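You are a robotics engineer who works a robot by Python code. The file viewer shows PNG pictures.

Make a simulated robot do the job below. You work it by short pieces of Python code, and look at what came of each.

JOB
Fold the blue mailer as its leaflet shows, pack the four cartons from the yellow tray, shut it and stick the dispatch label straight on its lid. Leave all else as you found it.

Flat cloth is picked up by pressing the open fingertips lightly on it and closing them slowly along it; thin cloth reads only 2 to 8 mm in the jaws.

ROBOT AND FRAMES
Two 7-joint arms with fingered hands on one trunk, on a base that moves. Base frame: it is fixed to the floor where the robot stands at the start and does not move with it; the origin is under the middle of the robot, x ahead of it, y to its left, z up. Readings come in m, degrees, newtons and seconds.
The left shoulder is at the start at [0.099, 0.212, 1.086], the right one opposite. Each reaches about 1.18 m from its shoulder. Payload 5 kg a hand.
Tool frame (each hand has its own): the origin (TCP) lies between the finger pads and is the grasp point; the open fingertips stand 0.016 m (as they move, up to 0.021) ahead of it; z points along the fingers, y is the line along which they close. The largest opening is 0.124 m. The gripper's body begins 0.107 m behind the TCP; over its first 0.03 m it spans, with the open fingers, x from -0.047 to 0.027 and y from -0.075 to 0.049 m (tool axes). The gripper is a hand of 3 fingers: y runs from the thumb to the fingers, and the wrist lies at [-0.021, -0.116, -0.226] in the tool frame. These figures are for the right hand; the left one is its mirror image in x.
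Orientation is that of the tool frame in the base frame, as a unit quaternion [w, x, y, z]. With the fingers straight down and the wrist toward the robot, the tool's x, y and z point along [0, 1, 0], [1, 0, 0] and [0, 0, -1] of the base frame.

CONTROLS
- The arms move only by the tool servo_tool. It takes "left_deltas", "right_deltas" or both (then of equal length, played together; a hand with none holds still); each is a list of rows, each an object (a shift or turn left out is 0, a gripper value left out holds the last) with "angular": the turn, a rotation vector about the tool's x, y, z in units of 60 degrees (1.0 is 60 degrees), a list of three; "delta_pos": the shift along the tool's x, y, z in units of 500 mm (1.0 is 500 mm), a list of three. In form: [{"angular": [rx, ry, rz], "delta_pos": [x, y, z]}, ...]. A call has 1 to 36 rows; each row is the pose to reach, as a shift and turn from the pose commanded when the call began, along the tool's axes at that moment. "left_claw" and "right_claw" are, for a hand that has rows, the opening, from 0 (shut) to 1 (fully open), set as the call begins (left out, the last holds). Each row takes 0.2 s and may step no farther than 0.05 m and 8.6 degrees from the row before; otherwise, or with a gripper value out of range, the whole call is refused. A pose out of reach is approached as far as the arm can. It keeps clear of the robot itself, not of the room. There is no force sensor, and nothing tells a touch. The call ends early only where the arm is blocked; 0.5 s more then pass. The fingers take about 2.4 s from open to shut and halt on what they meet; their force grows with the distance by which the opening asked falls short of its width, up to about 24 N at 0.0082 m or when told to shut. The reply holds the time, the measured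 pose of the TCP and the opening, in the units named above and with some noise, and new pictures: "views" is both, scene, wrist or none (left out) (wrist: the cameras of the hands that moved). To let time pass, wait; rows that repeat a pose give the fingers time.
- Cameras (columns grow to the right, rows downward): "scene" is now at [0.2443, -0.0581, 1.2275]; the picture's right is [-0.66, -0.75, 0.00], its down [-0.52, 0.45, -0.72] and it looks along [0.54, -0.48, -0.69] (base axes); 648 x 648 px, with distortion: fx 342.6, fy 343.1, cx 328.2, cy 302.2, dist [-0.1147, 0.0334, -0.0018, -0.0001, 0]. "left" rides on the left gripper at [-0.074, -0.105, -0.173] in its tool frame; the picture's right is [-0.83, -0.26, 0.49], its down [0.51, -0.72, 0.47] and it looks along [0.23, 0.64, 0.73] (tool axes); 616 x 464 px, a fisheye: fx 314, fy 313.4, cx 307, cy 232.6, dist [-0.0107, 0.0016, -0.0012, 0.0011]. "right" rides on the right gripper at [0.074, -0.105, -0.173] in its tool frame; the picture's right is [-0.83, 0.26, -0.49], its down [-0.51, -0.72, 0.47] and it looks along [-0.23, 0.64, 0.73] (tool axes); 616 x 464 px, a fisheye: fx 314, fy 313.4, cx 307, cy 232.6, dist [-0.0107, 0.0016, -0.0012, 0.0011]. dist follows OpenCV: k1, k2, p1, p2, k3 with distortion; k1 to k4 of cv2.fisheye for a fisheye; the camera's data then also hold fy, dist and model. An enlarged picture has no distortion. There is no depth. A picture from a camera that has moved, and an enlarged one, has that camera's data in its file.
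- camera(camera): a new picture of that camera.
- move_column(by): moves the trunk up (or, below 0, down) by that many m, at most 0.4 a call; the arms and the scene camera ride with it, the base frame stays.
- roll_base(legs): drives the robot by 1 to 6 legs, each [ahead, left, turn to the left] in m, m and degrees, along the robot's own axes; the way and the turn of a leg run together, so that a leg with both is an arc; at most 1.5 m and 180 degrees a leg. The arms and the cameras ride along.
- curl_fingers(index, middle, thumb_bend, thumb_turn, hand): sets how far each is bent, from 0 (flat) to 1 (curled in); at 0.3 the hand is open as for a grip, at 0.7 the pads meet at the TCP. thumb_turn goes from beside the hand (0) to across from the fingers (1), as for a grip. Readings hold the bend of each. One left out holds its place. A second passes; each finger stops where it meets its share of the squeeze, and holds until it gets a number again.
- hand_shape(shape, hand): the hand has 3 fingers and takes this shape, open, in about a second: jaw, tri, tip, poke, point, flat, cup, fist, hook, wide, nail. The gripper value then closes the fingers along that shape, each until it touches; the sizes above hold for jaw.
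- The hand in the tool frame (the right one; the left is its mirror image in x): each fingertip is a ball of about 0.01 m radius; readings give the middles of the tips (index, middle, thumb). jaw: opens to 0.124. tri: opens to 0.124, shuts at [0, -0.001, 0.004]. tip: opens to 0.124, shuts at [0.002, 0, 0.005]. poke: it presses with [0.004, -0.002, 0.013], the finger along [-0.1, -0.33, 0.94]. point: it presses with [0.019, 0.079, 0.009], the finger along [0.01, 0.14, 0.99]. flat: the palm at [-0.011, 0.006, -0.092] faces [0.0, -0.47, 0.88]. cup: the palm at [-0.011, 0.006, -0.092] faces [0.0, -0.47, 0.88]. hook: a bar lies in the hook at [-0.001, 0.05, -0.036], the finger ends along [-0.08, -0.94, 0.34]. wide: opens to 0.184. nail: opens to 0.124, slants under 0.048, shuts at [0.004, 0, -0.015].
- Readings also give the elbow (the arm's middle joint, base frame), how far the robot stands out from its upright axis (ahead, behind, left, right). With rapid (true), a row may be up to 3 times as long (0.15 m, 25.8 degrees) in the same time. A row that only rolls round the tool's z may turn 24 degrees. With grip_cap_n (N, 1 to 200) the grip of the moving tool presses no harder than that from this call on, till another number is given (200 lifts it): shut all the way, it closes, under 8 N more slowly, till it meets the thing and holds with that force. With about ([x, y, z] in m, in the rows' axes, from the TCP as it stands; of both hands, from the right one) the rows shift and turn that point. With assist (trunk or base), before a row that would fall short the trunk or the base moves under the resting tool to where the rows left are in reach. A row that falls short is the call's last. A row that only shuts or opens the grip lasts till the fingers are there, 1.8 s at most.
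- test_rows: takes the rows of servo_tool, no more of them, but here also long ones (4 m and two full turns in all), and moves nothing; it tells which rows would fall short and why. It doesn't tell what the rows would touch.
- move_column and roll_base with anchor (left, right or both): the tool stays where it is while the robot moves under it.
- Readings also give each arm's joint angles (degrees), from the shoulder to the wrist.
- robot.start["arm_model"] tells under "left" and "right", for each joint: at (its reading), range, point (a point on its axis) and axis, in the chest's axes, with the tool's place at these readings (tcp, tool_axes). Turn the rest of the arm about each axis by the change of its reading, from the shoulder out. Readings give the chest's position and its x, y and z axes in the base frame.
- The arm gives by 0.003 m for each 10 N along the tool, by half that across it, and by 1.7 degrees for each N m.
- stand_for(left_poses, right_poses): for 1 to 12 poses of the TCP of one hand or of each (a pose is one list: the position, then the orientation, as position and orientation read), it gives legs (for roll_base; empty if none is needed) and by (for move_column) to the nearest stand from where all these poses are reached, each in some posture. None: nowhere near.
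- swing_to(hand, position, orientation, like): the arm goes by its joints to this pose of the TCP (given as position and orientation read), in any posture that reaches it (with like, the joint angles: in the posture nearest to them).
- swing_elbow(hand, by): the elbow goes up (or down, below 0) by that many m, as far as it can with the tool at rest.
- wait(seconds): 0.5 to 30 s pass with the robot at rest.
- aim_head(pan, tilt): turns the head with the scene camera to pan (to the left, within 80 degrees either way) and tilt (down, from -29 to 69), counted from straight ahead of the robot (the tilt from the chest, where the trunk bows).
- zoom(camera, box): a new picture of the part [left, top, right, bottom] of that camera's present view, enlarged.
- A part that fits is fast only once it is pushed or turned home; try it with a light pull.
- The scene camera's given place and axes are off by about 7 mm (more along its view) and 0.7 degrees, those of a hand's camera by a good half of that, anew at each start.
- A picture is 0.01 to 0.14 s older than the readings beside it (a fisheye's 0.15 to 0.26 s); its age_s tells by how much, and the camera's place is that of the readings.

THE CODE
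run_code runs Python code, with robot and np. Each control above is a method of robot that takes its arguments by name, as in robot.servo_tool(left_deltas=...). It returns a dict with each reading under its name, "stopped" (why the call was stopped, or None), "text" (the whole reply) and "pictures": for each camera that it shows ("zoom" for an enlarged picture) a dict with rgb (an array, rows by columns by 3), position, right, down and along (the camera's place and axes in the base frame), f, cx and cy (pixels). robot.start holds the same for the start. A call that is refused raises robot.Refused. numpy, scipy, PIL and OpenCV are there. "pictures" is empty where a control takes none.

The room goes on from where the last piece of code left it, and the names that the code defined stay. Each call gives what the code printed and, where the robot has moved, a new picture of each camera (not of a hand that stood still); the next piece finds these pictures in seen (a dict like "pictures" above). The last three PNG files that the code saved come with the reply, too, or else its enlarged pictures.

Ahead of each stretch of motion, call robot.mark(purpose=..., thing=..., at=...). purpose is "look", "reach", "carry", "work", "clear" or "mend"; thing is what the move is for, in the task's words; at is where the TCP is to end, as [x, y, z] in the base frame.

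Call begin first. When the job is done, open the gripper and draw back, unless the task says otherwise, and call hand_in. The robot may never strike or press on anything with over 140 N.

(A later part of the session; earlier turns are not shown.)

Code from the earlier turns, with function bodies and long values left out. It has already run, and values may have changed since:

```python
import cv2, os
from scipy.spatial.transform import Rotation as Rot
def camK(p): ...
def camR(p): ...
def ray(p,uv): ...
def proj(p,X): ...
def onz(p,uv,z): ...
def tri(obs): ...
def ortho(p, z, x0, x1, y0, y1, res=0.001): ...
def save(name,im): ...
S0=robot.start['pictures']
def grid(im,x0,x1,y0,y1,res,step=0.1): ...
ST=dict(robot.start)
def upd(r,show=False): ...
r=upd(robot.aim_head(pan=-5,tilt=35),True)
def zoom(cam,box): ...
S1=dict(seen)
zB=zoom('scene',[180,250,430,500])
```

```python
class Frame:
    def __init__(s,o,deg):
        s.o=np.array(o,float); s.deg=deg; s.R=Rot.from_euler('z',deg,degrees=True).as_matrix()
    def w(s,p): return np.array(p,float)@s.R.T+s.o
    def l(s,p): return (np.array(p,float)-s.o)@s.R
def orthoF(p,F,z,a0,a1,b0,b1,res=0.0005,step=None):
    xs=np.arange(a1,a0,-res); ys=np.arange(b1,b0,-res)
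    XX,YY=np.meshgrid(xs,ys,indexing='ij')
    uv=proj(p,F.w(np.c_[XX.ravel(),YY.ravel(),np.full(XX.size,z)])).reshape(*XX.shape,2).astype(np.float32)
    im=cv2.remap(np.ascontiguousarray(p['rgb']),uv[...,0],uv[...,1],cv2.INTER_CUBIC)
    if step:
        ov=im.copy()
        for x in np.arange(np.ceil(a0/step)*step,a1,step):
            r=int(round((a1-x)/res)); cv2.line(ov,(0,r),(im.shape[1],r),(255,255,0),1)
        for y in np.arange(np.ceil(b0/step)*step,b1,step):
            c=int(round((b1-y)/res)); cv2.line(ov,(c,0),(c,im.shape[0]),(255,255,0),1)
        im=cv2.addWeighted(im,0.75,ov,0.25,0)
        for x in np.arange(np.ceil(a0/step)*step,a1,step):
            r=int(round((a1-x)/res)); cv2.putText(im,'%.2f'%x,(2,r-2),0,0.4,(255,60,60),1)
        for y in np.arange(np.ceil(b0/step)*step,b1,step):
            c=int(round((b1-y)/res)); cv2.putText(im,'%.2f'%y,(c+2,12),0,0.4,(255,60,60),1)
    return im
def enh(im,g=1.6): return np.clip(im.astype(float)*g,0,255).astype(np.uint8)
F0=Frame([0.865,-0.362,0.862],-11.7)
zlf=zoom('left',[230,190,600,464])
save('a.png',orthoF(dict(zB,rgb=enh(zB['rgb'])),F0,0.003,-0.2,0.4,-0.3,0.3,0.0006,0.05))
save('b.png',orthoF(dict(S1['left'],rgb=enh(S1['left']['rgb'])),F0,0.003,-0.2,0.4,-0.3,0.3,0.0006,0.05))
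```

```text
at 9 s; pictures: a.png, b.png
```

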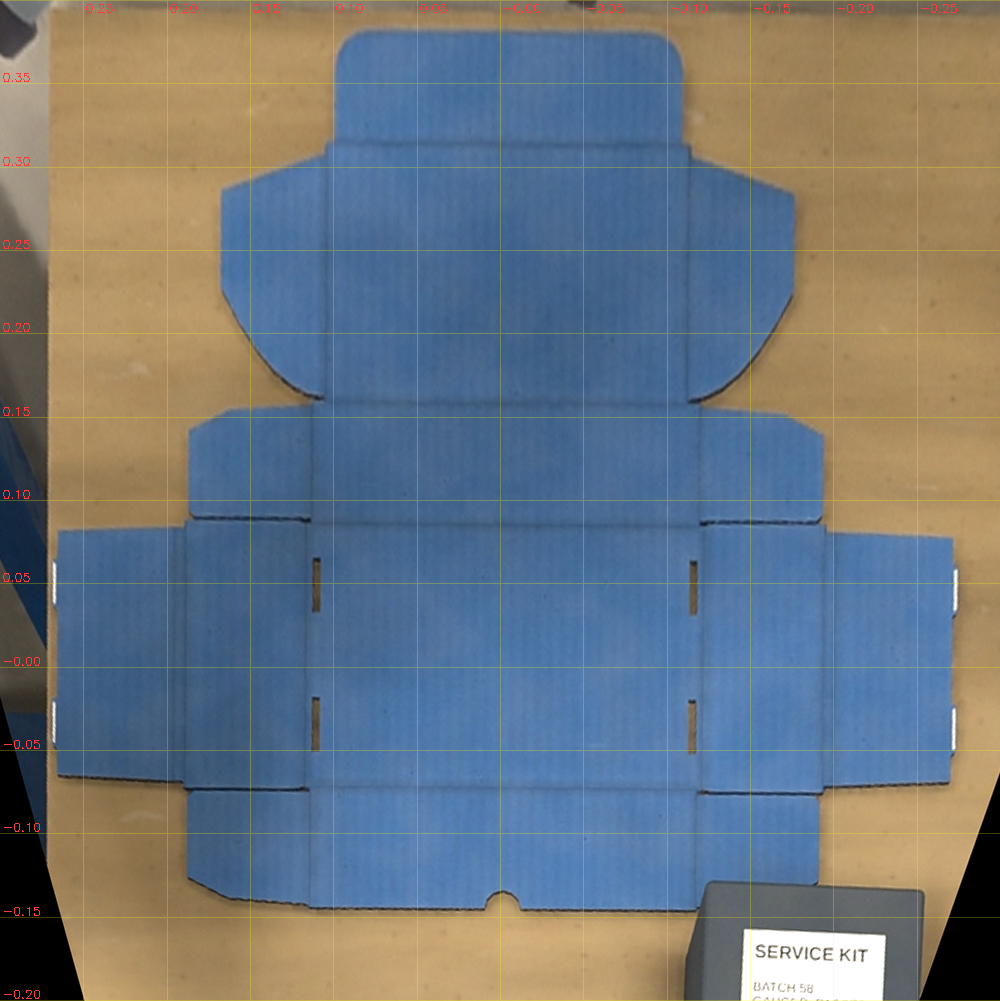

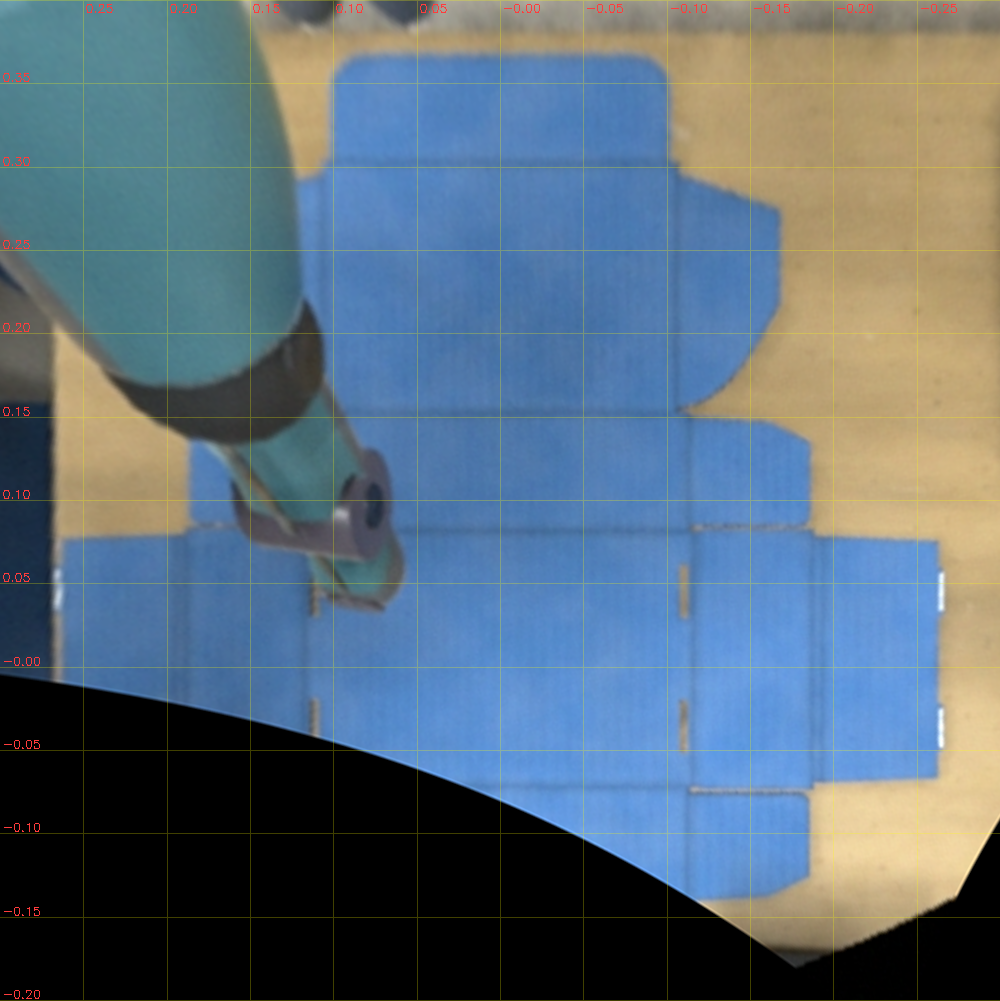

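```python
from scipy.optimize import least_squares
def blue(im):
    f=im.astype(np.float32); return np.clip(((f[...,2]-f[...,0])/(f.sum(-1)+10)+0.15)/0.4,0,1)
a0,a1,b0,b1,res=-0.2,0.42,-0.32,0.32,0.0006
def O(p): return orthoF(p,F0,0.003,a0,a1,b0,b1,res)
def ab2px(a,b): return ((b1-b)/res,(a1-a)/res)
ref=blue(O(zB))
# feature spots (a,b) in reference ortho
def fp(c,r): return (0.4-r*0.0006,0.3-c*0.0006)
feats=[fp(*q) for q in [(316,585),(315,724),(693,588),(692,727),(58,531),(58,774),(952,539),(949,782),(188,878),(190,431),(823,435),(221,190),(794,195),(340,38),(677,39),(502,897),(186,525),(824,530),(186,785),(820,790),(322,402),(692,404),(328,150),(688,152)]]
views={'s0':(S0['scene'],'scene'),'l0':(S0['left'],'left'),'r0':(S0['right'],'right'),'s1':(zB,'scene'),'l1':(S1['left'],'left'),'r1':(S1['right'],'right')}
obs=[]
for n,(p,c) in views.items():
    o=O(p); bm=blue(o); valid=o.sum(-1)>30; out=[]
    for i,(a,b) in enumerate(feats):
        u,v=ab2px(a,b); u=int(round(u)); v=int(round(v)); h=32; s=42
        if min(u,v)<h+1: continue
        t=cv2.GaussianBlur(ref,(0,0),1.5)[v-h:v+h+1,u-h:u+h+1]
        pad=cv2.copyMakeBorder(bm,s,s,s,s,cv2.BORDER_REPLICATE)
        w=pad[v-h:v+h+1+2*s,u-h:u+h+1+2*s]
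        m=cv2.matchTemplate(w,t,cv2.TM_CCOEFF_NORMED); _,mx,_,loc=cv2.minMaxLoc(m)
        if mx<0.85 or min(loc)==0 or max(loc)==2*s: continue
        du,dv=loc[0]-s,loc[1]-s
        if not valid[max(v+dv-h,0):v+dv+h,max(u+du-h,0):u+du+h].all(): continue
        X=F0.w([a1-(v+dv)*res,b1-(u+du)*res,0.003])
        obs.append((n,i,proj(p,X)[0])); out.append((i,du,dv,round(mx,2)))
    print(n,out)
```

```text
s0 [(0, 1, 23, 0.93), (1, 0, 23, 0.95), (2, -1, 18, 0.88), (3, -2, 19, 0.9), (6, 2, 11, 0.97), (7, -5, 6, 0.85), (8, 2, 22, 0.99), (9, 3, 21, 0.98), (10, 1, 13, 0.97), (11, 4, 19, 0.98), (12, 3, 10, 0.96), (13, 5, 14, 0.96), (14, 2, 8, 0.93), (15, -2, 19, 0.99), (16, 1, 23, 0.98), (17, -1, 16, 0.97), (18, 1, 22, 0.99), (19, 13, 40, 0.94), (21, 2, 17, 0.87), (22, 2, 19, 0.97), (23, 1, 17, 0.96)]
l0 [(0, -26, 13, 0.97), (1, -25, 10, 0.98), (2, -33, 11, 0.93), (8, -22, 6, 1.0), (9, -24, 19, 1.0), (10, -36, 15, 0.99), (11, -25, 27, 0.99), (12, -38, 23, 0.98), (13, -28, 32, 0.99), (14, -36, 30, 0.98), (15, -27, 4, 1.0), (16, -24, 16, 1.0), (18, -22, 8, 0.99), (20, -27, 19, 0.99), (21, -37, 17, 0.99), (22, -29, 28, 0.99), (23, -37, 26, 0.99)]
r0 [(1, -18, 8, 0.85), (2, -18, 5, 0.9), (3, -17, 5, 0.92), (6, -18, 2, 0.98), (7, -16, 5, 0.99), (8, -19, 6, 0.98), (9, -25, 3, 0.96), (10, -21, 2, 0.98), (11, -28, 0, 0.95), (12, -25, 1, 0.97), (13, -26, -1, 0.93), (14, -28, -1, 0.96), (15, -16, 6, 0.99), (16, -22, 7, 0.97), (17, -19, 2, 0.98), (18, -20, 7, 0.98), (19, -15, 4, 0.99), (20, -25, 5, 0.88), (21, -22, 3, 0.9), (22, -26, 4, 0.95), (23, -23, 3, 0.97)]
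s1 [(0, 0, 0, 0.99), (1, 0, 0, 0.99), (2, 0, 0, 0.99), (3, 0, 0, 1.0), (4, 0, 0, 1.0), (6, 0, 0, 1.0), (7, 0, 0, 1.0), (8, 0, 0, 1.0), (9, 0, 0, 1.0), (10, 0, 0, 1.0), (11, 0, 0, 1.0), (12, 0, 0, 1.0), (13, 0, 0, 1.0), (14, 0, 0, 1.0), (15, 0, 0, 1.0), (16, 0, 0, 1.0), (17, 0, 0, 1.0), (18, 0, 0, 1.0), (19, 0, 0, 1.0), (20, 0, 0, 1.0), (21, 0, 0, 1.0), (22, 0, 0, 1.0), (23, 0, 0, 1.0)]
l1 [(2, -9, 2, 0.98), (3, -8, -1, 0.99), (4, 5, 8, 0.97), (6, -14, 3, 1.0), (7, -13, -4, 1.0), (9, -1, 22, 0.87), (10, -13, 7, 1.0), (12, -14, 15, 1.0), (13, -5, 24, 0.99), (14, -12, 22, 1.0), (16, 1, 7, 0.99), (17, -13, 4, 0.99), (19, -10, -4, 0.99), (21, -13, 8, 0.99), (22, -3, 19, 0.99), (23, -12, 17, 1.0)]
r1 [(3, -5, 7, 0.89), (6, -9, 5, 0.98), (7, -5, 4, 0.99), (9, -11, 10, 0.95), (10, -11, 7, 0.99), (11, -16, 11, 0.95), (12, -16, 7, 0.98), (13, -17, 9, 0.93), (14, -20, 8, 0.97), (15, -2, 8, 0.99), (16, -7, 13, 0.96), (17, -9, 5, 0.98), (19, -5, 5, 0.99), (20, -7, 13, 0.93), (21, -11, 5, 0.9), (22, -14, 13, 0.95), (23, -15, 7, 0.98)]
at 9 s; pictures: none, as the robot has not moved
```

```python
bad={('s0',19),('s0',7),('l1',9)}
obs2=[o for o in obs if (o[0],o[1]) not in bad]
def corr(p,d):
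    R=camR(p); q=dict(p); q['position']=np.array(p['position'])+R@d[:3]
    R2=R@Rot.from_rotvec(d[3:]).as_matrix(); q['right'],q['down'],q['along']=R2[:,0],R2[:,1],R2[:,2]; return q
def shiftcam(p,e):
    Rz=Rot.from_euler('z',e[2]).as_matrix(); q=dict(p)
    q['position']=Rz@np.array(p['position'])+np.r_[e[:2],0]
    for k in('right','down','along'): q[k]=Rz@np.array(p[k])
    return q
nf=len(feats)
def unpack(x): return {'scene':x[0:6],'left':x[6:12],'right':x[12:18]},x[18],x[19:22],x[22:].reshape(nf,2)
def resid(x,so=0.01):
    D,z,e,P=unpack(x); r=[]
    cams={n:(shiftcam(corr(p,D[c]),e) if n[1]=='0' else corr(p,D[c])) for n,(p,c) in views.items()}
    for n,i,uv in obs2:
        X=F0.w([P[i,0],P[i,1],0]); X[2]=z
        r+=list((proj(cams[n],X)[0]-uv)/(0.8 if n=='s1' else 0.5))
    r+=list(D['scene']/np.array([.004,.004,.008,.007,.007,.007]))
    for c in('left','right'): r+=list(D[c]/np.array([.0025,.0025,.004,.004,.004,.004]))
    r+=list(e/np.array([so,so,so]))
    return np.array(r)
x0=np.r_[np.zeros(18),0.865,np.zeros(3),np.array(feats).ravel()]
for so in (1e-4,0.01):
    sol=least_squares(resid,x0,loss='soft_l1',args=(so,),x_scale=0.01)
    D,z,e,P=unpack(sol.x); cov=np.linalg.inv(sol.jac.T@sol.jac)
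    print('cost',sol.cost,'z',z,np.sqrt(cov[18,18]),'e',e); print(D); print(P[:4],P[:4].mean(0))
```

```text
Traceback (most recent call last):
  File "code13", line 27, in <module>
    D,z,e,P=unpack(sol.x); cov=np.linalg.inv(sol.jac.T@sol.jac)
                               ~~~~~~~~~~~~~^^^^^^^^^^^^^^^^^^^
numpy.linalg.LinAlgError: Singular matrix
at 9 s; pictures: none, as the robot has not moved
```

```python
for so in (1e-4,0.01):
    sol=least_squares(resid,x0,loss='soft_l1',args=(so,),x_scale=0.01)
    D,z,e,P=unpack(sol.x); cov=np.linalg.pinv(sol.jac.T@sol.jac)
    print('cost',sol.cost,'z',z,np.sqrt(cov[18,18]),'e',e); print(D); print(P[:4],P[:4].mean(0))
print(P)
```

```text
cost 26.49681507699606 z 0.8515443822361212 0.003217031378188267 e [-0. -0. -0.]
{'scene': array([-0.0013,  0.0018, -0.0059, -0.0117,  0.0019,  0.0003]), 'left': array([ 0.0044,  0.0002, -0.0069,  0.0024,  0.0052,  0.0061]), 'right': array([ 0.0008,  0.0102, -0.0007, -0.0119, -0.0005,  0.0055])}
[[ 0.0438  0.1133]
 [-0.0402  0.1141]
 [ 0.0418 -0.1163]
 [-0.0424 -0.1156]] [ 0.0007 -0.0011]
cost 20.56255290404152 z 0.855562266561857 0.003736460478481869 e [-0.0018 -0.0021 -0.0002]
{'scene': array([-0.0015,  0.0006, -0.008 , -0.0114, -0.0041, -0.0052]), 'left': array([ 0.0005,  0.0023, -0.0087, -0.0013,  0.0004, -0.0001]), 'right': array([ 0.0004,  0.0057, -0.0007, -0.0073, -0.0036, -0.0004])}
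[[ 0.0403  0.1173]
 [-0.0435  0.1174]
 [ 0.0402 -0.1116]
 [-0.0436 -0.1116]] [-0.0017  0.0029]
[[ 0.0403  0.1173]
 [-0.0435  0.1174]
 [ 0.0402 -0.1116]
 [-0.0436 -0.1116]
 [ 0.0717  0.2734]
 [ 0.3072  0.2647]
 [ 0.0705 -0.2683]
 [-0.0758 -0.2677]
 [-0.1364  0.1942]
 [ 0.1324  0.1939]
 [ 0.1321 -0.1893]
 [ 0.2761  0.1755]
 [ 0.2754 -0.1704]
 [ 0.3671  0.1039]
 [ 0.3676 -0.0989]
 [-0.1467  0.0032]
 [ 0.0759  0.1964]
 [ 0.0754 -0.1903]
 [-0.0803  0.1957]
 [-0.0808 -0.1896]
 [ 0.1499  0.1143]
 [ 0.1505 -0.1093]
 [ 0.3004  0.1112]
 [ 0.3006 -0.1063]]
at 9 s; pictures: none, as the robot has not moved
```

```python
CAL={k:v.copy() for k,v in D.items()}
def C(p,c): return corr(p,CAL[c])
ZT=0.853
FB=Frame(np.r_[F0.w([-0.0017,0.0029,0])[:2],ZT],-11.7)
print(FB.o)
s1=C(S1['scene'],'scene'); s0=shiftcam(C(S0['scene'],'scene'),e); r0=shiftcam(C(S0['right'],'right'),e); r1=C(S1['right'],'right'); l1=C(S1['left'],'left')
def T(name,obs): X,er=tri(obs); print(name,FB.l(X),er); return X
T('leaf TL',[(s1,(465.5,287.5)),(s0,(386,60)),(r1,(240,21))])
T('leaf TR',[(s1,(629,278.5)),(s0,(510,52))])
T('leaf BL',[(s1,(464,421)),(s0,(411,197)),(r1,(154,178))])
T('leaf BR',[(s1,(622,401)),(s0,(524,167))])
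T('leaf foot',[(s1,(435.5,361)),(s0,(366,170))])
T('printer BL top',[(s1,(364,432)),(s0,(333,205))])
T('printer BR top',[(s1,(424,430)),(s0,(386,192))])
T('label BL',[(s1,(376,443)),(s0,(350,208))])
T('label FL',[(s1,(386,505)),(s0,(385,240))])
T('label FR',[(s1,(431,501)),(s0,(422,228))])
for n,uv in [('table FL',(150,541)),('table BL',(218,300)),('other FR',(103,545)),('other BR',(186,311)),('tray BL',(397,297)),('tray FL',(418,346))]:
    print(n,FB.l(onz(s1,uv,ZT))[0])
# arm model
AM=robot.start['arm_model']
def fk_chest(side,q):
    m=AM[side]; Rc=np.eye(3); tc=np.zeros(3); pts=[]; axs=[]
    for i in range(7):
        p=np.array(m['point'][i]); a=np.array(m['axis'][i]); a=a/np.linalg.norm(a)
        pts.append(Rc@p+tc); axs.append(Rc@a)
        Ri=Rot.from_rotvec(a*np.radians(q[i]-m['at'][i])).as_matrix()
        tc=Rc@(p-Ri@p)+tc; Rc=Rc@Ri
    Rt=Rot.from_matrix(np.array(m['tool_axes']).T).as_matrix()
    return Rc@np.array(m['tcp'])+tc, Rc@Rt, np.array(pts), np.array(axs)
def chest(): return np.array(ST['chest position']), np.array(ST['chest axes']).T
def fk(side,q,ch=None):
    cp,cR=ch or chest(); p,R,pts,axs=fk_chest(side,q)
    return cR@p+cp, cR@R, pts@cR.T+cp, axs@cR.T
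def q2R(q): return Rot.from_quat([q[1],q[2],q[3],q[0]]).as_matrix()
def R2q(R): x,y,z,w=Rot.from_matrix(R).as_quat(); return [float(w),float(x),float(y),float(z)]
for s in('left','right'):
    p,R,pts,axs=fk(s,ST[s+'_joint angles']); print(s,p,ST[s+'_position'],np.degrees(Rot.from_matrix(R.T@q2R(ST[s+'_orientation'])).as_rotvec()))
    print('elbow',pts[3],ST[s+'_elbow'],'wrist in tool',(pts[5]-p)@R,(pts[6]-p)@R,'axis7',axs[6]@R,'axis6',axs[5]@R)
    print('q0',fk_chest(s,np.zeros(7))[2],fk_chest(s,np.zeros(7))[3], fk_chest(s,np.zeros(7))[:2])
```

```text
[ 0.8639 -0.3588  0.853 ]
leaf TL [ 0.0147 -0.3522  0.265 ] [0.0023, 0.002, 0.0007]
leaf TR [ 0.024  -0.7734  0.2653] [0.0003, 0.0003]
leaf BL [-0.1308 -0.3544  0.0048] [0.0003, 0.0025, 0.0023]
leaf BR [-0.1269 -0.778   0.0033] [0.0007, 0.0007]
leaf foot [ 0.0621 -0.3543 -0.0003] [0.0019, 0.0019]
printer BL top [-0.1785 -0.1144  0.0709] [0.0012, 0.0012]
printer BR top [-0.1855 -0.2312  0.0719] [0.0002, 0.0002]
label BL [-0.2064 -0.133   0.0735] [0.0018, 0.0018]
label FL [-0.3214 -0.1274  0.0744] [0.001, 0.001]
label FR [-0.3232 -0.2027  0.0751] [0.0007, 0.0007]
table FL [-0.3259  0.278   0.    ]
table BL [0.3976 0.2779 0.    ]
other FR [-0.3294  0.3587  0.    ]
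other BR [0.3437 0.3723 0.    ]
tray BL [ 0.3668 -0.3218 -0.    ]
tray FL [ 0.1254 -0.3225  0.    ]
left [ 0.9401 -0.407   1.1357] [0.9405, -0.4062, 1.1348] [-0.0312  0.1022  0.0188]
elbow [0.6907 0.0189 1.1835] [0.6903, 0.0189, 1.1833] wrist in tool [ 0.0214 -0.1158 -0.2255] [ 0.0214 -0.0827 -0.1815] axis7 [ 0.     -0.6018 -0.7986] axis6 [-0.5919 -0.6436  0.485 ]
q0 [[ 0.02    0.1279  0.    ]
 [ 0.02    0.2117  0.    ]
 [ 0.02    0.2117 -0.1436]
 [ 0.0559  0.2117 -0.4784]
 [ 0.0201  0.2117 -0.6197]
 [ 0.0201  0.2117 -0.92  ]
 [ 0.0201  0.2117 -0.9751]] [[ 0.     -1.      0.    ]
 [ 1.      0.     -0.    ]
 [ 0.      0.      1.    ]
 [ 0.     -1.      0.0001]
 [-0.      0.0001  1.    ]
 [ 0.     -1.      0.0001]
 [-0.0001  0.0001  1.    ]] (array([-0.0231,  0.1903, -1.1699]), array([[-0.0001,  0.7987, -0.6018],
       [ 1.    ,  0.    , -0.0001],
       [-0.0001, -0.6018, -0.7987]]))
right [ 0.416  -0.8574  1.1364] [0.4156, -0.8563, 1.1366] [-0.0178 -0.0167 -0.1125]
elbow [ 0.006  -0.7846  1.0365] [0.0069, -0.7857, 1.0364] wrist in tool [-0.0214 -0.1158 -0.2254] [-0.0214 -0.0827 -0.1816] axis7 [0.     0.6018 0.7986] axis6 [-0.9982  0.0474 -0.0357]
q0 [[ 0.02   -0.128   0.    ]
 [ 0.02   -0.2117  0.    ]
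 [ 0.02   -0.2117 -0.1436]
 [ 0.056  -0.2118 -0.4785]
 [ 0.0201 -0.2117 -0.6198]
 [ 0.02   -0.2117 -0.92  ]
 [ 0.02   -0.2117 -0.975 ]] [[ 0.     -1.      0.    ]
 [-1.      0.     -0.    ]
 [-0.     -0.     -1.    ]
 [-0.0001 -1.     -0.0001]
 [-0.      0.0001 -1.    ]
 [-0.0001 -1.     -0.0001]
 [-0.0001  0.     -1.    ]] (array([-0.0233, -0.1903, -1.1698]), array([[ 0.0002,  0.7985, -0.6019],
       [ 1.    , -0.0001,  0.0001],
       [ 0.    , -0.6019, -0.7985]]))
at 9 s; pictures: none, as the robot has not moved
```

```python
from scipy.spatial.transform import Slerp
from scipy.interpolate import PchipInterpolator, CubicSpline
R0=np.array([[0,1,0],[1,0,0],[0,0,-1.]]).T
def ori(yaw=0,pitch=0,roll=0,F=None):
    F=F or FB
    return F.R@Rot.from_euler('ZYX',[yaw,-pitch,roll],degrees=True).as_matrix()@R0
def ypr(R,F=None):
    F=F or FB; a=Rot.from_matrix(F.R.T@R@R0.T).as_euler('ZYX',degrees=True); return np.array([a[0],-a[1],a[2]])
def meas(s): return np.array(ST[s+'_position']),q2R(ST[s+'_orientation'])
CMD={s:meas(s) for s in('left','right')}
def pose(abz,yaw=0,pitch=0,roll=0,pt=(0,0,0),F=None):
    F=F or FB; R=ori(yaw,pitch,roll,F); return (F.w(abz)-R@np.array(pt,float),R)
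def angd(R1,R2): return np.degrees(np.linalg.norm(Rot.from_matrix(R1.T@R2).as_rotvec()))
def lin(P0,P1,step=0.03,astep=6,n=None,pt=(0,0,0)):
    pt=np.array(pt,float)
    n=n or max(1,int(np.ceil(max(np.linalg.norm(P1[0]-P0[0])/step,angd(P0[1],P1[1])/astep)-1e-6)))
    sl=Slerp([0,1],Rot.from_matrix([P0[1],P1[1]])); out=[]
    a=P0[0]+P0[1]@pt; b=P1[0]+P1[1]@pt
    for t in np.arange(1,n+1)/n:
        R=sl(t).as_matrix(); out.append((a+(b-a)*t-R@pt,R))
    return out
def curve(Ps,step=0.04,astep=7,n=None,ease=True):
    # smooth path through poses (first = start)
    d=[max(np.linalg.norm(b[0]-a[0])/step,angd(a[1],b[1])/astep,1e-3) for a,b in zip(Ps[:-1],Ps[1:])]
    s=np.r_[0,np.cumsum(d)]; pos=PchipInterpolator(s,np.array([p[0] for p in Ps])); sl=Slerp(s,Rot.from_matrix([p[1] for p in Ps]))
    n0=n or int(np.ceil(s[-1]*(1.15 if ease else 1)))
    for n in range(n0,200):
        t=np.arange(1,n+1)/n
        if ease: t=0.7*t+0.3*(3*t**2-2*t**3)
        out=[(pos(min(u,s[-1])),sl(min(u,s[-1])).as_matrix()) for u in t*s[-1]]
        al=[Ps[0]]+out
        if all(np.linalg.norm(b[0]-a[0])<0.049 and angd(a[1],b[1])<8.4 for a,b in zip(al[:-1],al[1:])): return out
def rows(P0,path):
    return [{'delta_pos':[float(v) for v in P0[1].T@(p-P0[0])/0.5],'angular':[float(v) for v in np.degrees(Rot.from_matrix(P0[1].T@R).as_rotvec())/60]} for p,R in path]
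def pad(L,Rr):
    n=max(len(L or []),len(Rr or []))
    f=lambda p:(p+[p[-1]]*(n-len(p))) if p else None
    return f(L),f(Rr),n
def test(L=None,R=None):
    L,R,n=pad(L,R); kw={}
    idx=np.unique(np.linspace(0,n-1,min(n,36)).round().astype(int))
    if L: kw['left_deltas']=rows(CMD['left'],[L[i] for i in idx])
    if R: kw['right_deltas']=rows(CMD['right'],[R[i] for i in idx])
    r=robot.test_rows(**kw); print(r['text']); return r
def status(sides=('left','right')):
    for s in sides:
        p,R=meas(s); pc,Rc=CMD[s]
        print(s,'tcp',FB.l(p),'ypr',ypr(R).round(1),'err mm',((p-pc)@FB.R*1000).round(1),'deg %.1f'%angd(R,Rc),'gap',ST[s+'_finger_gap'],ST[s+'_shape'],ST[s+'_bend'])
        print('    tips',np.array(ST[s+'_fingertips']).tolist(),'->',FB.l(np.array(ST[s+'_fingertips'])@R.T+p).round(4).tolist()); print('    q',ST[s+'_joint angles'],'elbow',FB.l(ST[s+'_elbow']).round(2))
def tips(s):
    p,R=meas(s); return FB.l(np.array(ST[s+'_fingertips'])@R.T+p)
def go(L=None,R=None,lc=None,rc=None,views='none',**kw0):
    L,R,n=pad(L,R); i=0; r=None
    while i<n:
        k=min(36,n-i); kw=dict(kw0)
        if L: kw['left_deltas']=rows(CMD['left'],L[i:i+k])
        if R: kw['right_deltas']=rows(CMD['right'],R[i:i+k])
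        if i==0:
            if lc is not None: kw['left_claw']=float(lc)
            if rc is not None: kw['right_claw']=float(rc)
        if views!='none' and i+k>=n: kw['views']=views
        r=upd(robot.servo_tool(**kw))
        if r.get('stopped'):
            print(r['text'][:600])
            for s,p in(('left',L),('right',R)):
                if p: CMD[s]=meas(s)
            return r
        if L: CMD['left']=L[i+k-1]
        if R: CMD['right']=R[i+k-1]
        i+=k
    return r
def mark(purpose,thing,P): robot.mark(purpose=purpose,thing=thing,at=[round(float(v),3) for v in (P[0] if isinstance(P,tuple) else P)])
# numeric IK (stay near a seed)
def ik(side,P,q0,ch=None,it=60,qpref=None):
    q=np.array(q0,float); lim=np.array(AM[side]['range'])
    for _ in range(it):
        p,R,pts,axs=fk(side,q,ch)
        e=np.r_[P[0]-p,0.3*Rot.from_matrix(P[1]@R.T).as_rotvec()]
        if np.linalg.norm(e)<2e-4: break
        J=np.r_[np.cross(axs,p-pts).T,0.3*axs.T]
        free=np.ones(7)
        for _2 in range(3):
            Jf=J*free; dq=Jf.T@np.linalg.solve(Jf@Jf.T+1e-4*np.eye(6),e)
            hit=((q<=lim[:,0]+1e-6)&(dq<0))|((q>=lim[:,1]-1e-6)&(dq>0))
            if not hit.any(): break
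            free[hit]=0
        m=np.abs(dq).max(); 
        if m>0.3: dq*=0.3/m
        q=np.clip(q+np.degrees(dq),lim[:,0],lim[:,1])
    return q,np.linalg.norm(e)
def spheres(side,q,ch=None):
    p,R,pts,axs=fk(side,q,ch); sg=1 if side=='right' else -1; out=[]
    W=pts[5]; E=pts[3]; u=axs[4]*np.sign(axs[4]@(W-E))
    for d,r in((0,0.066),(0.07,0.055),(0.13,0.07),(0.17,0.078),(0.21,0.07),(0.28,0.05),(0.36,0.06),(0.44,0.075)): out.append(('arm%.2f'%d,W-u*d,r))
    for nm,t,r in(('flange',(-.021,-.075,-.172),0.048),('heel',(-.012,-.03,-.125),0.04),('back',(-.005,0.015,-.095),0.035),('cam',(.078,-.112,-.182),0.02),('bracket',(.035,-.10,-.18),0.012)):
        out.append((nm,p+R@(np.array(t)*[sg,1,1]),r))
    return out
def boxd(p,lo,hi): return np.linalg.norm(np.maximum(np.maximum(np.array(lo)-p,p-np.array(hi)),0))
FT=Frame(FB.o.copy(),FB.deg)   # fixed table frame
def envd(pw):
    p=FT.l(pw); d={}
    d['table']=boxd(p,(-0.326,-1.0,-0.04),(0.40,0.278,0)); d['other']=boxd(p,(-0.33,0.36,-0.04),(0.40,1.5,0.0)); d['wall']=0.39-p[0]
    d['printer']=boxd(p,(-0.325,-0.235,0),(-0.178,-0.108,0.076))
    t=np.array([0.1455,0.265]); t/=np.linalg.norm(t); v=np.array([p[0]+0.131,p[2]]); s=v@t; nn=v@np.array([-t[1],t[0]])
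    d['leaflet']=boxd(np.array([s,p[1],nn]),(0,-0.78,-0.005),(0.305,-0.352,0.002))
    return d
def clear(side,path,q0=None,ch=None,verbose=True):
    q=np.array(q0 if q0 is not None else ST[side+'_joint angles']); best={}; qs=[]; worst=0
    for i,P in enumerate(path):
        q,er=ik(side,P,q,ch); qs.append(q); worst=max(worst,er)
        for nm,c,r in spheres(side,q,ch):
            for k,d in envd(c).items():
                if k not in best or d-r<best[k][0]: best[k]=(round(d-r,3),nm,i)
    if verbose: print(side,'ikerr %.4f'%worst,'qend',q.round(0),{k:v for k,v in best.items() if v[0]<0.08})
    return qs
def armarm(qL,qR,ch=None):
    n=max(len(qL),len(qR)); best=(9,)
    for i in range(n):
        A=spheres('left',qL[min(i,len(qL)-1)],ch); Bq=spheres('right',qR[min(i,len(qR)-1)],ch)
        for a in A:
            for b in Bq:
                d=np.linalg.norm(a[1]-b[1])-a[2]-b[2]
                if d<best[0]: best=(round(d,3),a[0],b[0],i)
    print('arm-arm',best)
status()
PL=pose([-0.16,0.075,0.07],0,0,0)
PRh=pose([0.0,-0.055,0.05],80,0,0)
pathR=curve([CMD['right'],pose([-0.17,-0.25,0.21],45,0,0),PRh])
pathL=curve([CMD['left'],pose([-0.06,0.06,0.18]),PL],n=len(pathR))
print(len(pathL),len(pathR))
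r=test(pathL,pathR); print(r.keys())
qL=clear('left',pathL); qR=clear('right',pathR); armarm(qL,qR)
```

```text
left tcp [ 0.0846 -0.0309  0.2818] ypr [-0.2 -0.   0. ] err mm [0. 0. 0.] deg 0.0 gap 0.1239 jaw [0.3, 0.3, 0.3, 0.97]
    tips [[-0.0094, 0.0717, 0.0045], [0.0162, 0.0718, 0.0041], [0.0002, -0.0716, 0.0023]] -> [[0.1563, -0.0406, 0.2773], [0.1565, -0.015, 0.2777], [0.013, -0.0304, 0.2795]]
    q [86.4, 19.3, -56.7, 92.4, 37.0, -95.2, 53.7] elbow [-0.25  0.33  0.33]
right tcp [-0.3381 -0.5781  0.2836] ypr [-0.2 -0.   0. ] err mm [0. 0. 0.] deg 0.0 gap 0.1235 jaw [0.3, 0.3, 0.3, 0.97]
    tips [[0.0091, 0.0702, 0.0044], [-0.0154, 0.0719, 0.005], [0.0003, -0.0722, 0.0015]] -> [[-0.2679, -0.5692, 0.2792], [-0.2663, -0.5937, 0.2786], [-0.4103, -0.5776, 0.2821]]
    q [0.8, 47.7, 56.8, 130.8, 69.0, -102.0, 3.4] elbow [-0.75 -0.59  0.18]
20 20
every row is in reach
left fingertips at the last pose, as now bent (base frame): [[0.79, -0.276, 0.919], [0.796, -0.252, 0.918], [0.652, -0.239, 0.921]]
right fingertips at the last pose, as now bent (base frame): [[0.871, -0.344, 0.899], [0.895, -0.353, 0.898], [0.827, -0.481, 0.901]]
dict_keys(['stopped', 'text', 'every row is in reach', 'left fingertips at the last pose, as now bent (base frame)', 'right fingertips at the last pose, as now bent (base frame)', 'pictures'])
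left ikerr 0.0000 qend [ 59.  43. -63. 129.  23. -92.  69.] {}
right ikerr 0.0000 qend [ 60.  25. -40.  87.  70. -80. -43.] {'table': (np.float64(0.073), 'arm0.44', 19), 'printer': (np.float64(0.079), 'arm0.21', 19), 'leaflet': (np.float64(0.059), 'arm0.17', 19)}
arm-arm (np.float64(0.115), 'back', 'back', 17)
at 9 s; pictures: scene
```

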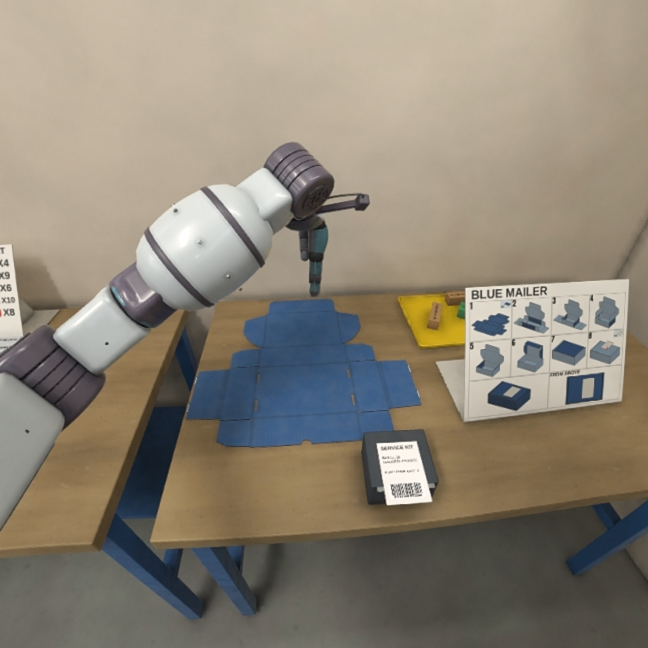

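```python
def selfmotion(side,P,q0,ch=None,dq=6):
    out=[]; lim=np.array(AM[side]['range']); q00,er=ik(side,P,q0,ch)
    if er>1e-3: return out
    for sg in(1,-1):
        q=q00.copy(); prev=None; L=[]
        for k in range(80):
            p,R,pts,axs=fk(side,q,ch); J=np.r_[np.cross(axs,p-pts).T,0.3*axs.T]; nv=np.linalg.svd(J)[2][-1]
            if prev is None: nv=nv*np.sign(nv[2] or 1)*sg
            elif nv@prev<0: nv=-nv
            prev=nv; qn=q+nv*dq
            if (qn<lim[:,0]).any() or (qn>lim[:,1]).any(): break
            q,er=ik(side,P,qn,ch)
            if er>1e-3: break
            L.append(q.copy())
        out=(L[::-1]+[q00]) if sg==1 else out+L
    return out
def showself(side,P,q0,ch=None,every=4):
    S=selfmotion(side,P,q0,ch)
    for q in S[::every]:
        best={}
        for nm,c,r in spheres(side,q,ch):
            for k,d in envd(c).items():
                if k not in best or d-r<best[k][0]: best[k]=(round(float(d-r),3),nm)
        print(q.round(0),'elbow',FT.l(fk(side,q,ch)[2][3]).round(2),{k:v for k,v in best.items() if v[0]<0.06})
showself('right',PRh,qR[-1])
print(); showself('left',PL,qL[-1])
```

```text
[  53.  -22.   20.   87.    8. -114.  -83.] elbow [-0.4  -0.05  0.13] {'table': (0.041, 'arm0.44'), 'printer': (0.014, 'arm0.36')}
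[  50.  -12.    9.   87.   23. -111.  -72.] elbow [-0.4  -0.12  0.1 ] {'table': (0.018, 'arm0.44'), 'printer': (-0.027, 'arm0.36')}
[  49.   -2.   -3.   87.   37. -106.  -62.] elbow [-0.4  -0.2   0.09] {'table': (0.008, 'arm0.44'), 'printer': (-0.036, 'arm0.36')}
[ 51.   8. -15.  87.  50. -98. -53.] elbow [-0.39 -0.28  0.1 ] {'table': (0.011, 'arm0.44'), 'printer': (-0.017, 'arm0.36')}
[ 55.  18. -29.  87.  62. -88. -47.] elbow [-0.38 -0.35  0.13] {'table': (0.037, 'arm0.44'), 'printer': (0.053, 'arm0.36')}
[ 62.  27. -43.  87.  73. -77. -42.] elbow [-0.36 -0.41  0.18] {'leaflet': (0.057, 'arm0.17')}
[ 71.  33. -59.  87.  83. -67. -40.] elbow [-0.34 -0.45  0.24] {'leaflet': (0.051, 'arm0.17')}
[ 81.  37. -75.  87.  92. -57. -39.] elbow [-0.32 -0.48  0.31] {'leaflet': (0.052, 'arm0.17')}
[ 92.  38. -92.  87. 102. -48. -41.] elbow [-0.3  -0.48  0.37] {'leaflet': (0.056, 'arm0.17')}
[ 102.   36. -107.   87.  114.  -39.  -45.] elbow [-0.28 -0.47  0.43] {}
[ 111.   33. -121.   87.  128.  -32.  -52.] elbow [-0.27 -0.45  0.48] {}
[ 117.   29. -132.   87.  144.  -27.  -63.] elbow [-0.26 -0.43  0.53] {}
[ 122.   25. -140.   87.  161.  -24.  -75.] elbow [-0.25 -0.4   0.56] {}

[ 20. -23.  -3. 129. -21. -94. -12.] elbow [-0.63  0.02  0.04] {}
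[ 22.  -8. -11. 129. -13. -98.   3.] elbow [-0.61  0.13  0.01] {}
[  26.    6.  -19.  129.   -5. -100.   19.] elbow [-0.58  0.24  0.01] {}
[  31.   18.  -28.  129.    4. -100.   34.] elbow [-0.54  0.34  0.04] {}
[ 39.  29. -39. 129.  12. -99.  48.] elbow [-0.5   0.42  0.09] {}
[ 50.  38. -52. 129.  19. -95.  61.] elbow [-0.45  0.48  0.16] {}
[ 62.  44. -66. 129.  24. -91.  72.] elbow [-0.41  0.51  0.23] {}
[ 76.  46. -82. 129.  28. -86.  82.] elbow [-0.38  0.53  0.3 ] {}
[ 90.  46. -98. 129.  31. -81.  91.] elbow [-0.35  0.53  0.37] {}
[ 104.   44. -114.  129.   33.  -75.  100.] elbow [-0.32  0.51  0.44] {}
[ 117.   38. -128.  129.   34.  -68.  111.] elbow [-0.29  0.48  0.52] {}
[ 128.   29. -141.  129.   34.  -61.  123.] elbow [-0.27  0.42  0.6 ] {}
at 9 s; pictures: none, as the robot has not moved
```

```python
mark('reach','blue mailer',PRh)
r=upd(robot.swing_elbow(hand='right',by=0.14))
r=upd(robot.hand_shape(shape='nail',hand='left'))
status()
CMD={s:meas(s) for s in('left','right')}
pathR=curve([CMD['right'],pose([-0.17,-0.25,0.21],45,0,0),PRh])
pathL=curve([CMD['left'],pose([-0.06,0.06,0.18]),PL],n=len(pathR))
r=go(pathL[:13],pathR[:13],lc=0.25,rc=0.5)
status()
if not r.get('stopped') and FB.l(ST['right_elbow'])[2]>0.27:
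    r=go(pathL[13:],pathR[13:]); status()
```

```text
left tcp [ 0.0842 -0.0306  0.2827] ypr [-0.2 -0.   0. ] err mm [-0.4  0.2  0.9] deg 0.0 gap 0.1163 nail [0.31, 0.9, 0.3, 0.97]
    tips [[-0.0001, 0.0713, 0.0025], [0.0138, -0.004, -0.0494], [0.0002, -0.0716, 0.0023]] -> [[0.1555, -0.031, 0.2802], [0.0803, -0.0168, 0.3321], [0.0126, -0.0302, 0.2804]]
    q [85.8, 19.3, -57.0, 92.1, 36.9, -94.8, 53.7] elbow [-0.25  0.34  0.33]
right tcp [-0.3379 -0.5787  0.2841] ypr [-0.2 -0.   0. ] err mm [ 0.2 -0.7  0.5] deg 0.0 gap 0.1235 jaw [0.3, 0.3, 0.3, 0.97]
    tips [[0.0091, 0.0702, 0.0044], [-0.0154, 0.0719, 0.005], [0.0003, -0.0722, 0.0015]] -> [[-0.2677, -0.5698, 0.2797], [-0.266, -0.5943, 0.2791], [-0.4101, -0.5782, 0.2826]]
    q [-32.8, 57.8, 70.6, 130.7, 77.7, -78.9, 10.0] elbow [-0.85 -0.64  0.32]
left tcp [-0.084   0.0652  0.1555] ypr [-0.2 -0.   0. ] err mm [-0.4 -1.1 -2.1] deg 0.2 gap 0.0317 nail [0.71, 0.93, 0.5, 1.0]
    tips [[-0.0039, 0.0258, -0.0143], [0.0133, -0.0035, -0.0561], [-0.003, -0.0267, -0.0172]] -> [[-0.0582, 0.0612, 0.1698], [-0.0874, 0.0786, 0.2116], [-0.1107, 0.0623, 0.1727]]
    q [68.6, 37.9, -57.8, 121.9, 32.1, -95.1, 63.5] elbow [-0.36  0.47  0.25]
right tcp [-0.1287 -0.1936  0.1803] ypr [54.2  0.3 -0. ] err mm [-0.4 -0.2 -0.2] deg 0.3 gap 0.0615 jaw [0.5, 0.5, 0.5, 1.0]
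    tips [[0.008, 0.0406, 0.0055], [-0.015, 0.0411, 0.0054], [0.0001, -0.0421, 0.0042]] -> [[-0.1114, -0.156, 0.175], [-0.0925, -0.1691, 0.1751], [-0.1535, -0.2277, 0.1759]]
    q [-48.2, 119.8, 50.3, 120.5, 90.1, -31.4, 2.4] elbow [-0.44 -0.62  0.56]
left tcp [-0.1588  0.0766  0.0683] ypr [-0.2 -0.   0. ] err mm [ 1.2  1.6 -1.7] deg 0.2 gap 0.0316 nail [0.71, 0.93, 0.5, 1.0]
    tips [[-0.0039, 0.0258, -0.0143], [0.0133, -0.0035, -0.0561], [-0.003, -0.0267, -0.0172]] -> [[-0.133, 0.0726, 0.0826], [-0.1622, 0.0899, 0.1244], [-0.1855, 0.0737, 0.0855]]
    q [58.8, 42.5, -62.5, 128.9, 22.6, -91.5, 69.0] elbow [-0.42  0.51  0.21]
right tcp [-0.0038 -0.0601  0.0543] ypr [78.7  0.  -0.1] err mm [-3.8 -5.1  4.3] deg 1.3 gap 0.0615 jaw [0.5, 0.5, 0.5, 1.0]
    tips [[0.008, 0.0406, 0.0055], [-0.015, 0.0411, 0.0054], [0.0001, -0.0421, 0.0042]] -> [[-0.0037, -0.0187, 0.0488], [0.0189, -0.0227, 0.0489], [-0.0121, -0.1014, 0.0501]]
    q [-66.7, 146.7, 55.6, 88.7, 130.4, -29.6, -52.2] elbow [-0.27 -0.45  0.5 ]
at 18 s; pictures: scene, right, left
```

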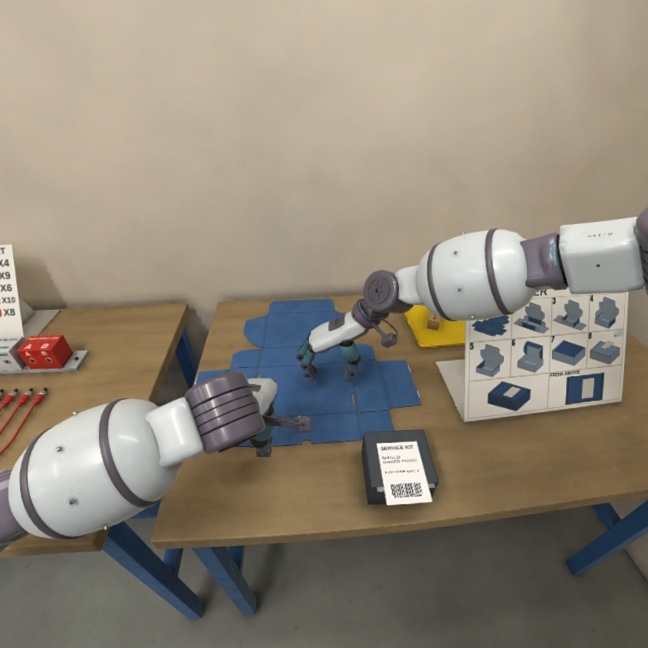

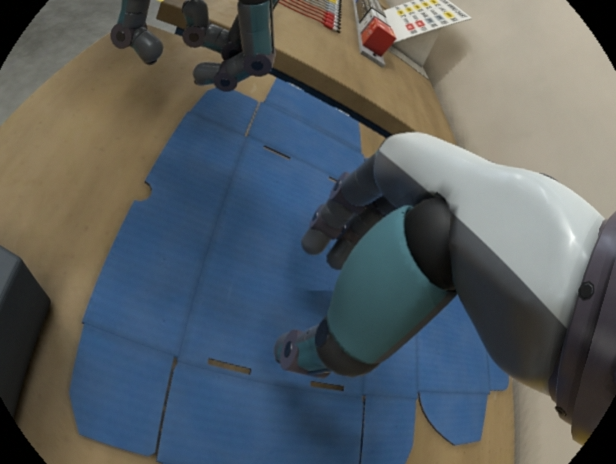

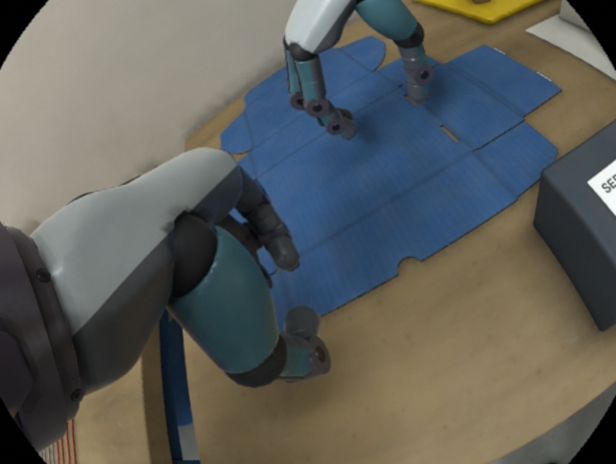

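```python
S2=dict(seen); ST2=dict(ST)
za=zoom('right',[95,0,295,120]); zb=zoom('left',[220,190,380,400]); zc=zoom('left',[270,0,450,150])
qnow=np.array(ST['right_joint angles'])
for M in (pose([-0.10,-0.20,0.36],70,0,0),pose([-0.2,-0.3,0.36],60,0,0),pose([-0.25,-0.35,0.36],60,0,0)):
    qs=clear('right',lin(meas('right'),M),verbose=False); qa=qs[-1]
    for E in (pose([-0.05,-0.12,0.36],75,0,0),M):
        qb,er=ik('right',E,[90,45,-80,100,100,-60,-40])
        tr=np.array([FT.l(fk('right',qa+(qb-qa)*t)[0]) for t in np.linspace(0,1,7)])
        print(qa.round(0),qb.round(0),er<1e-3); print(tr.round(2).tolist())
```

```text
[-31. 124.  50. 110. 131. -47. -36.] [105.  49. -74. 102. 106. -70. -23.] True
[[-0.1, -0.2, 0.36], [-0.11, -0.38, 0.39], [-0.14, -0.47, 0.37], [-0.13, -0.46, 0.33], [-0.1, -0.37, 0.3], [-0.06, -0.24, 0.32], [-0.05, -0.12, 0.36]]
[-31. 124.  50. 110. 131. -47. -36.] [104.  61. -72. 110. 107. -70. -21.] True
[[-0.1, -0.2, 0.36], [-0.11, -0.36, 0.39], [-0.15, -0.45, 0.39], [-0.16, -0.45, 0.35], [-0.14, -0.39, 0.33], [-0.11, -0.29, 0.33], [-0.1, -0.2, 0.36]]
[ -9. 105.  34. 124. 119. -53. -24.] [105.  49. -74. 102. 106. -70. -23.] True
[[-0.2, -0.3, 0.36], [-0.19, -0.37, 0.36], [-0.17, -0.39, 0.33], [-0.14, -0.35, 0.31], [-0.1, -0.28, 0.31], [-0.07, -0.19, 0.33], [-0.05, -0.12, 0.36]]
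[ -9. 105.  34. 124. 119. -53. -24.] [103.  80. -70. 124. 108. -68. -17.] True
[[-0.2, -0.3, 0.36], [-0.21, -0.35, 0.36], [-0.22, -0.37, 0.36], [-0.22, -0.37, 0.35], [-0.22, -0.35, 0.35], [-0.21, -0.33, 0.35], [-0.2, -0.3, 0.36]]
[ -3.  90.  35. 127. 114. -68. -24.] [105.  49. -74. 102. 106. -70. -23.] True
[[-0.25, -0.35, 0.36], [-0.23, -0.37, 0.34], [-0.19, -0.35, 0.33], [-0.15, -0.31, 0.32], [-0.11, -0.24, 0.32], [-0.08, -0.17, 0.34], [-0.05, -0.12, 0.36]]
[ -3.  90.  35. 127. 114. -68. -24.] [101.  90. -69. 127. 114. -68. -24.] True
[[-0.25, -0.35, 0.36], [-0.25, -0.35, 0.36], [-0.25, -0.35, 0.36], [-0.25, -0.35, 0.36], [-0.25, -0.35, 0.36], [-0.25, -0.35, 0.36], [-0.25, -0.35, 0.36]]
at 18 s; pictures: 035_zoom.png, 036_zoom.png, 037_zoom.png
```

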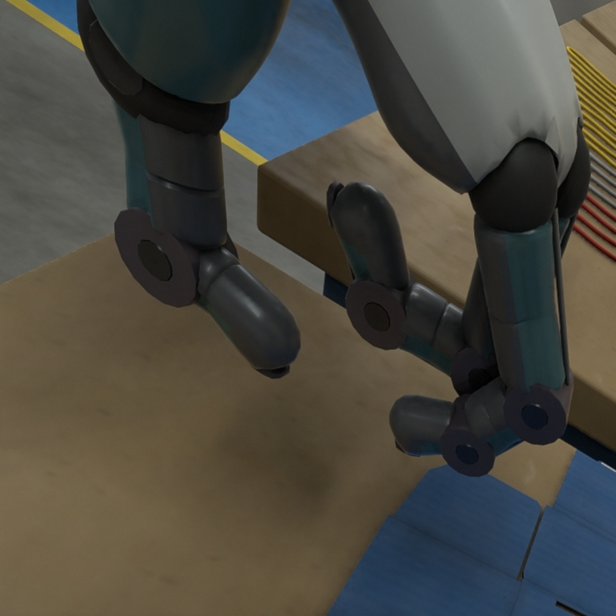

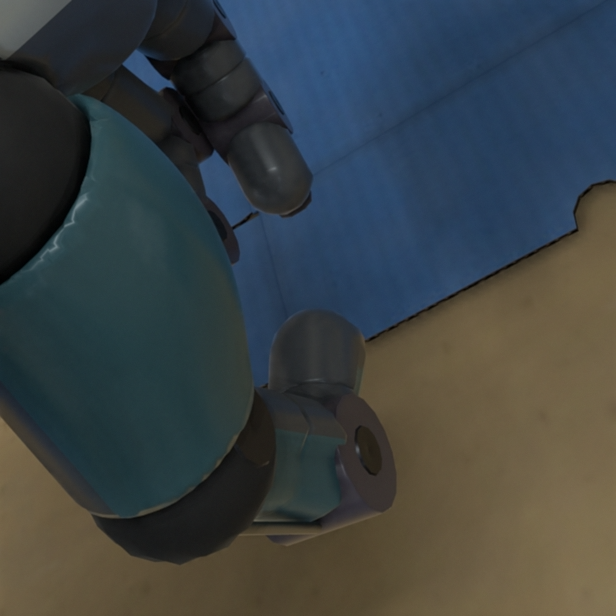

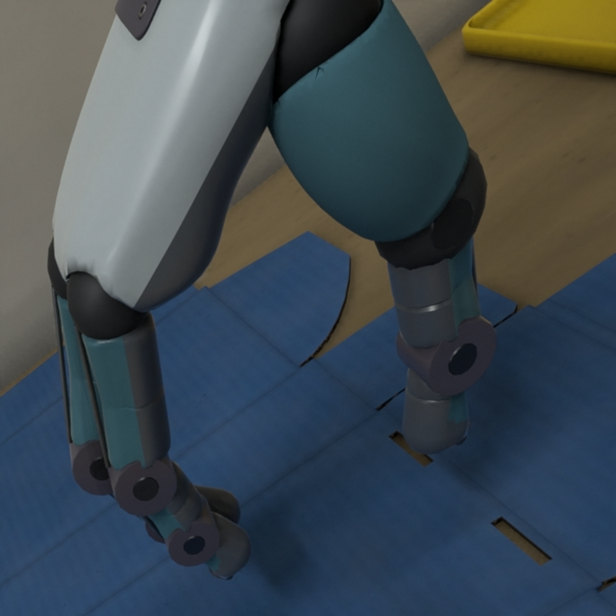

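```python
def planeview(p,o,ex,ey,u0,u1,v0,v1,res,step=0.01,g=1.8):
    us=np.arange(u0,u1,res); vs=np.arange(v0,v1,res); UU,VV=np.meshgrid(us,vs)
    X=o+UU.reshape(-1,1)*ex+VV.reshape(-1,1)*ey
    uv=proj(p,X).reshape(*UU.shape,2).astype(np.float32)
    im=enh(cv2.remap(np.ascontiguousarray(p['rgb']),uv[...,0],uv[...,1],cv2.INTER_CUBIC),g); ov=im.copy()
    for u in np.arange(np.ceil(u0/step)*step,u1,step): c=int(round((u-u0)/res)); cv2.line(ov,(c,0),(c,im.shape[0]),(255,255,0),1)
    for v in np.arange(np.ceil(v0/step)*step,v1,step): c=int(round((v-v0)/res)); cv2.line(ov,(0,c),(im.shape[1],c),(255,255,0),1)
    im=cv2.addWeighted(im,0.8,ov,0.2,0)
    for u in np.arange(np.ceil(u0/step)*step,u1,step): c=int(round((u-u0)/res)); cv2.putText(im,'%d'%round(u*1000),(c+2,12),0,0.4,(255,60,60),1)
    for v in np.arange(np.ceil(v0/step)*step,v1,step): c=int(round((v-v0)/res)); cv2.putText(im,'%d'%round(v*1000),(2,c-2),0,0.4,(255,60,60),1)
    return im
pl,Rl=meas('left'); pr,Rr=meas('right')
zaC=C(za,'right')
im=planeview(zaC,pl+Rl@[-0.0035,0,0],Rl[:,1],Rl[:,2],-0.08,0.075,-0.10,0.02,0.0002)
for t in ST['left_fingertips']: cv2.circle(im,(int((t[1]+0.08)/0.0002),int((t[2]+0.10)/0.0002)),4,(0,255,0),-1)
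save('a.png',im)
zcC=C(zc,'left')
im=planeview(zcC,pr+Rr@[0.005,0,0],-Rr[:,1],Rr[:,2],-0.09,0.09,-0.13,0.03,0.00025)
for t in ST['right_fingertips']: cv2.circle(im,(int((-t[1]+0.09)/0.00025),int((t[2]+0.13)/0.00025)),4,(0,255,0),-1)
save('b.png',im)
print('view dir in left tool',(pl-zaC['position'])@Rl,'in right tool',(pr-zcC['position'])@Rr)
save('c.png',np.hstack([orthoF(dict(C(S2[c],c),rgb=enh(S2[c]['rgb'],1.4)),FB,0.003,-0.2,0.3,-0.28,0.28,0.0008,0.05) for c in('left','right')]))
```

```text
view dir in left tool [ 0.2306 -0.065   0.1581] in right tool [-0.2736 -0.0073  0.1941]
at 18 s; pictures: a.png, b.png, c.png
```

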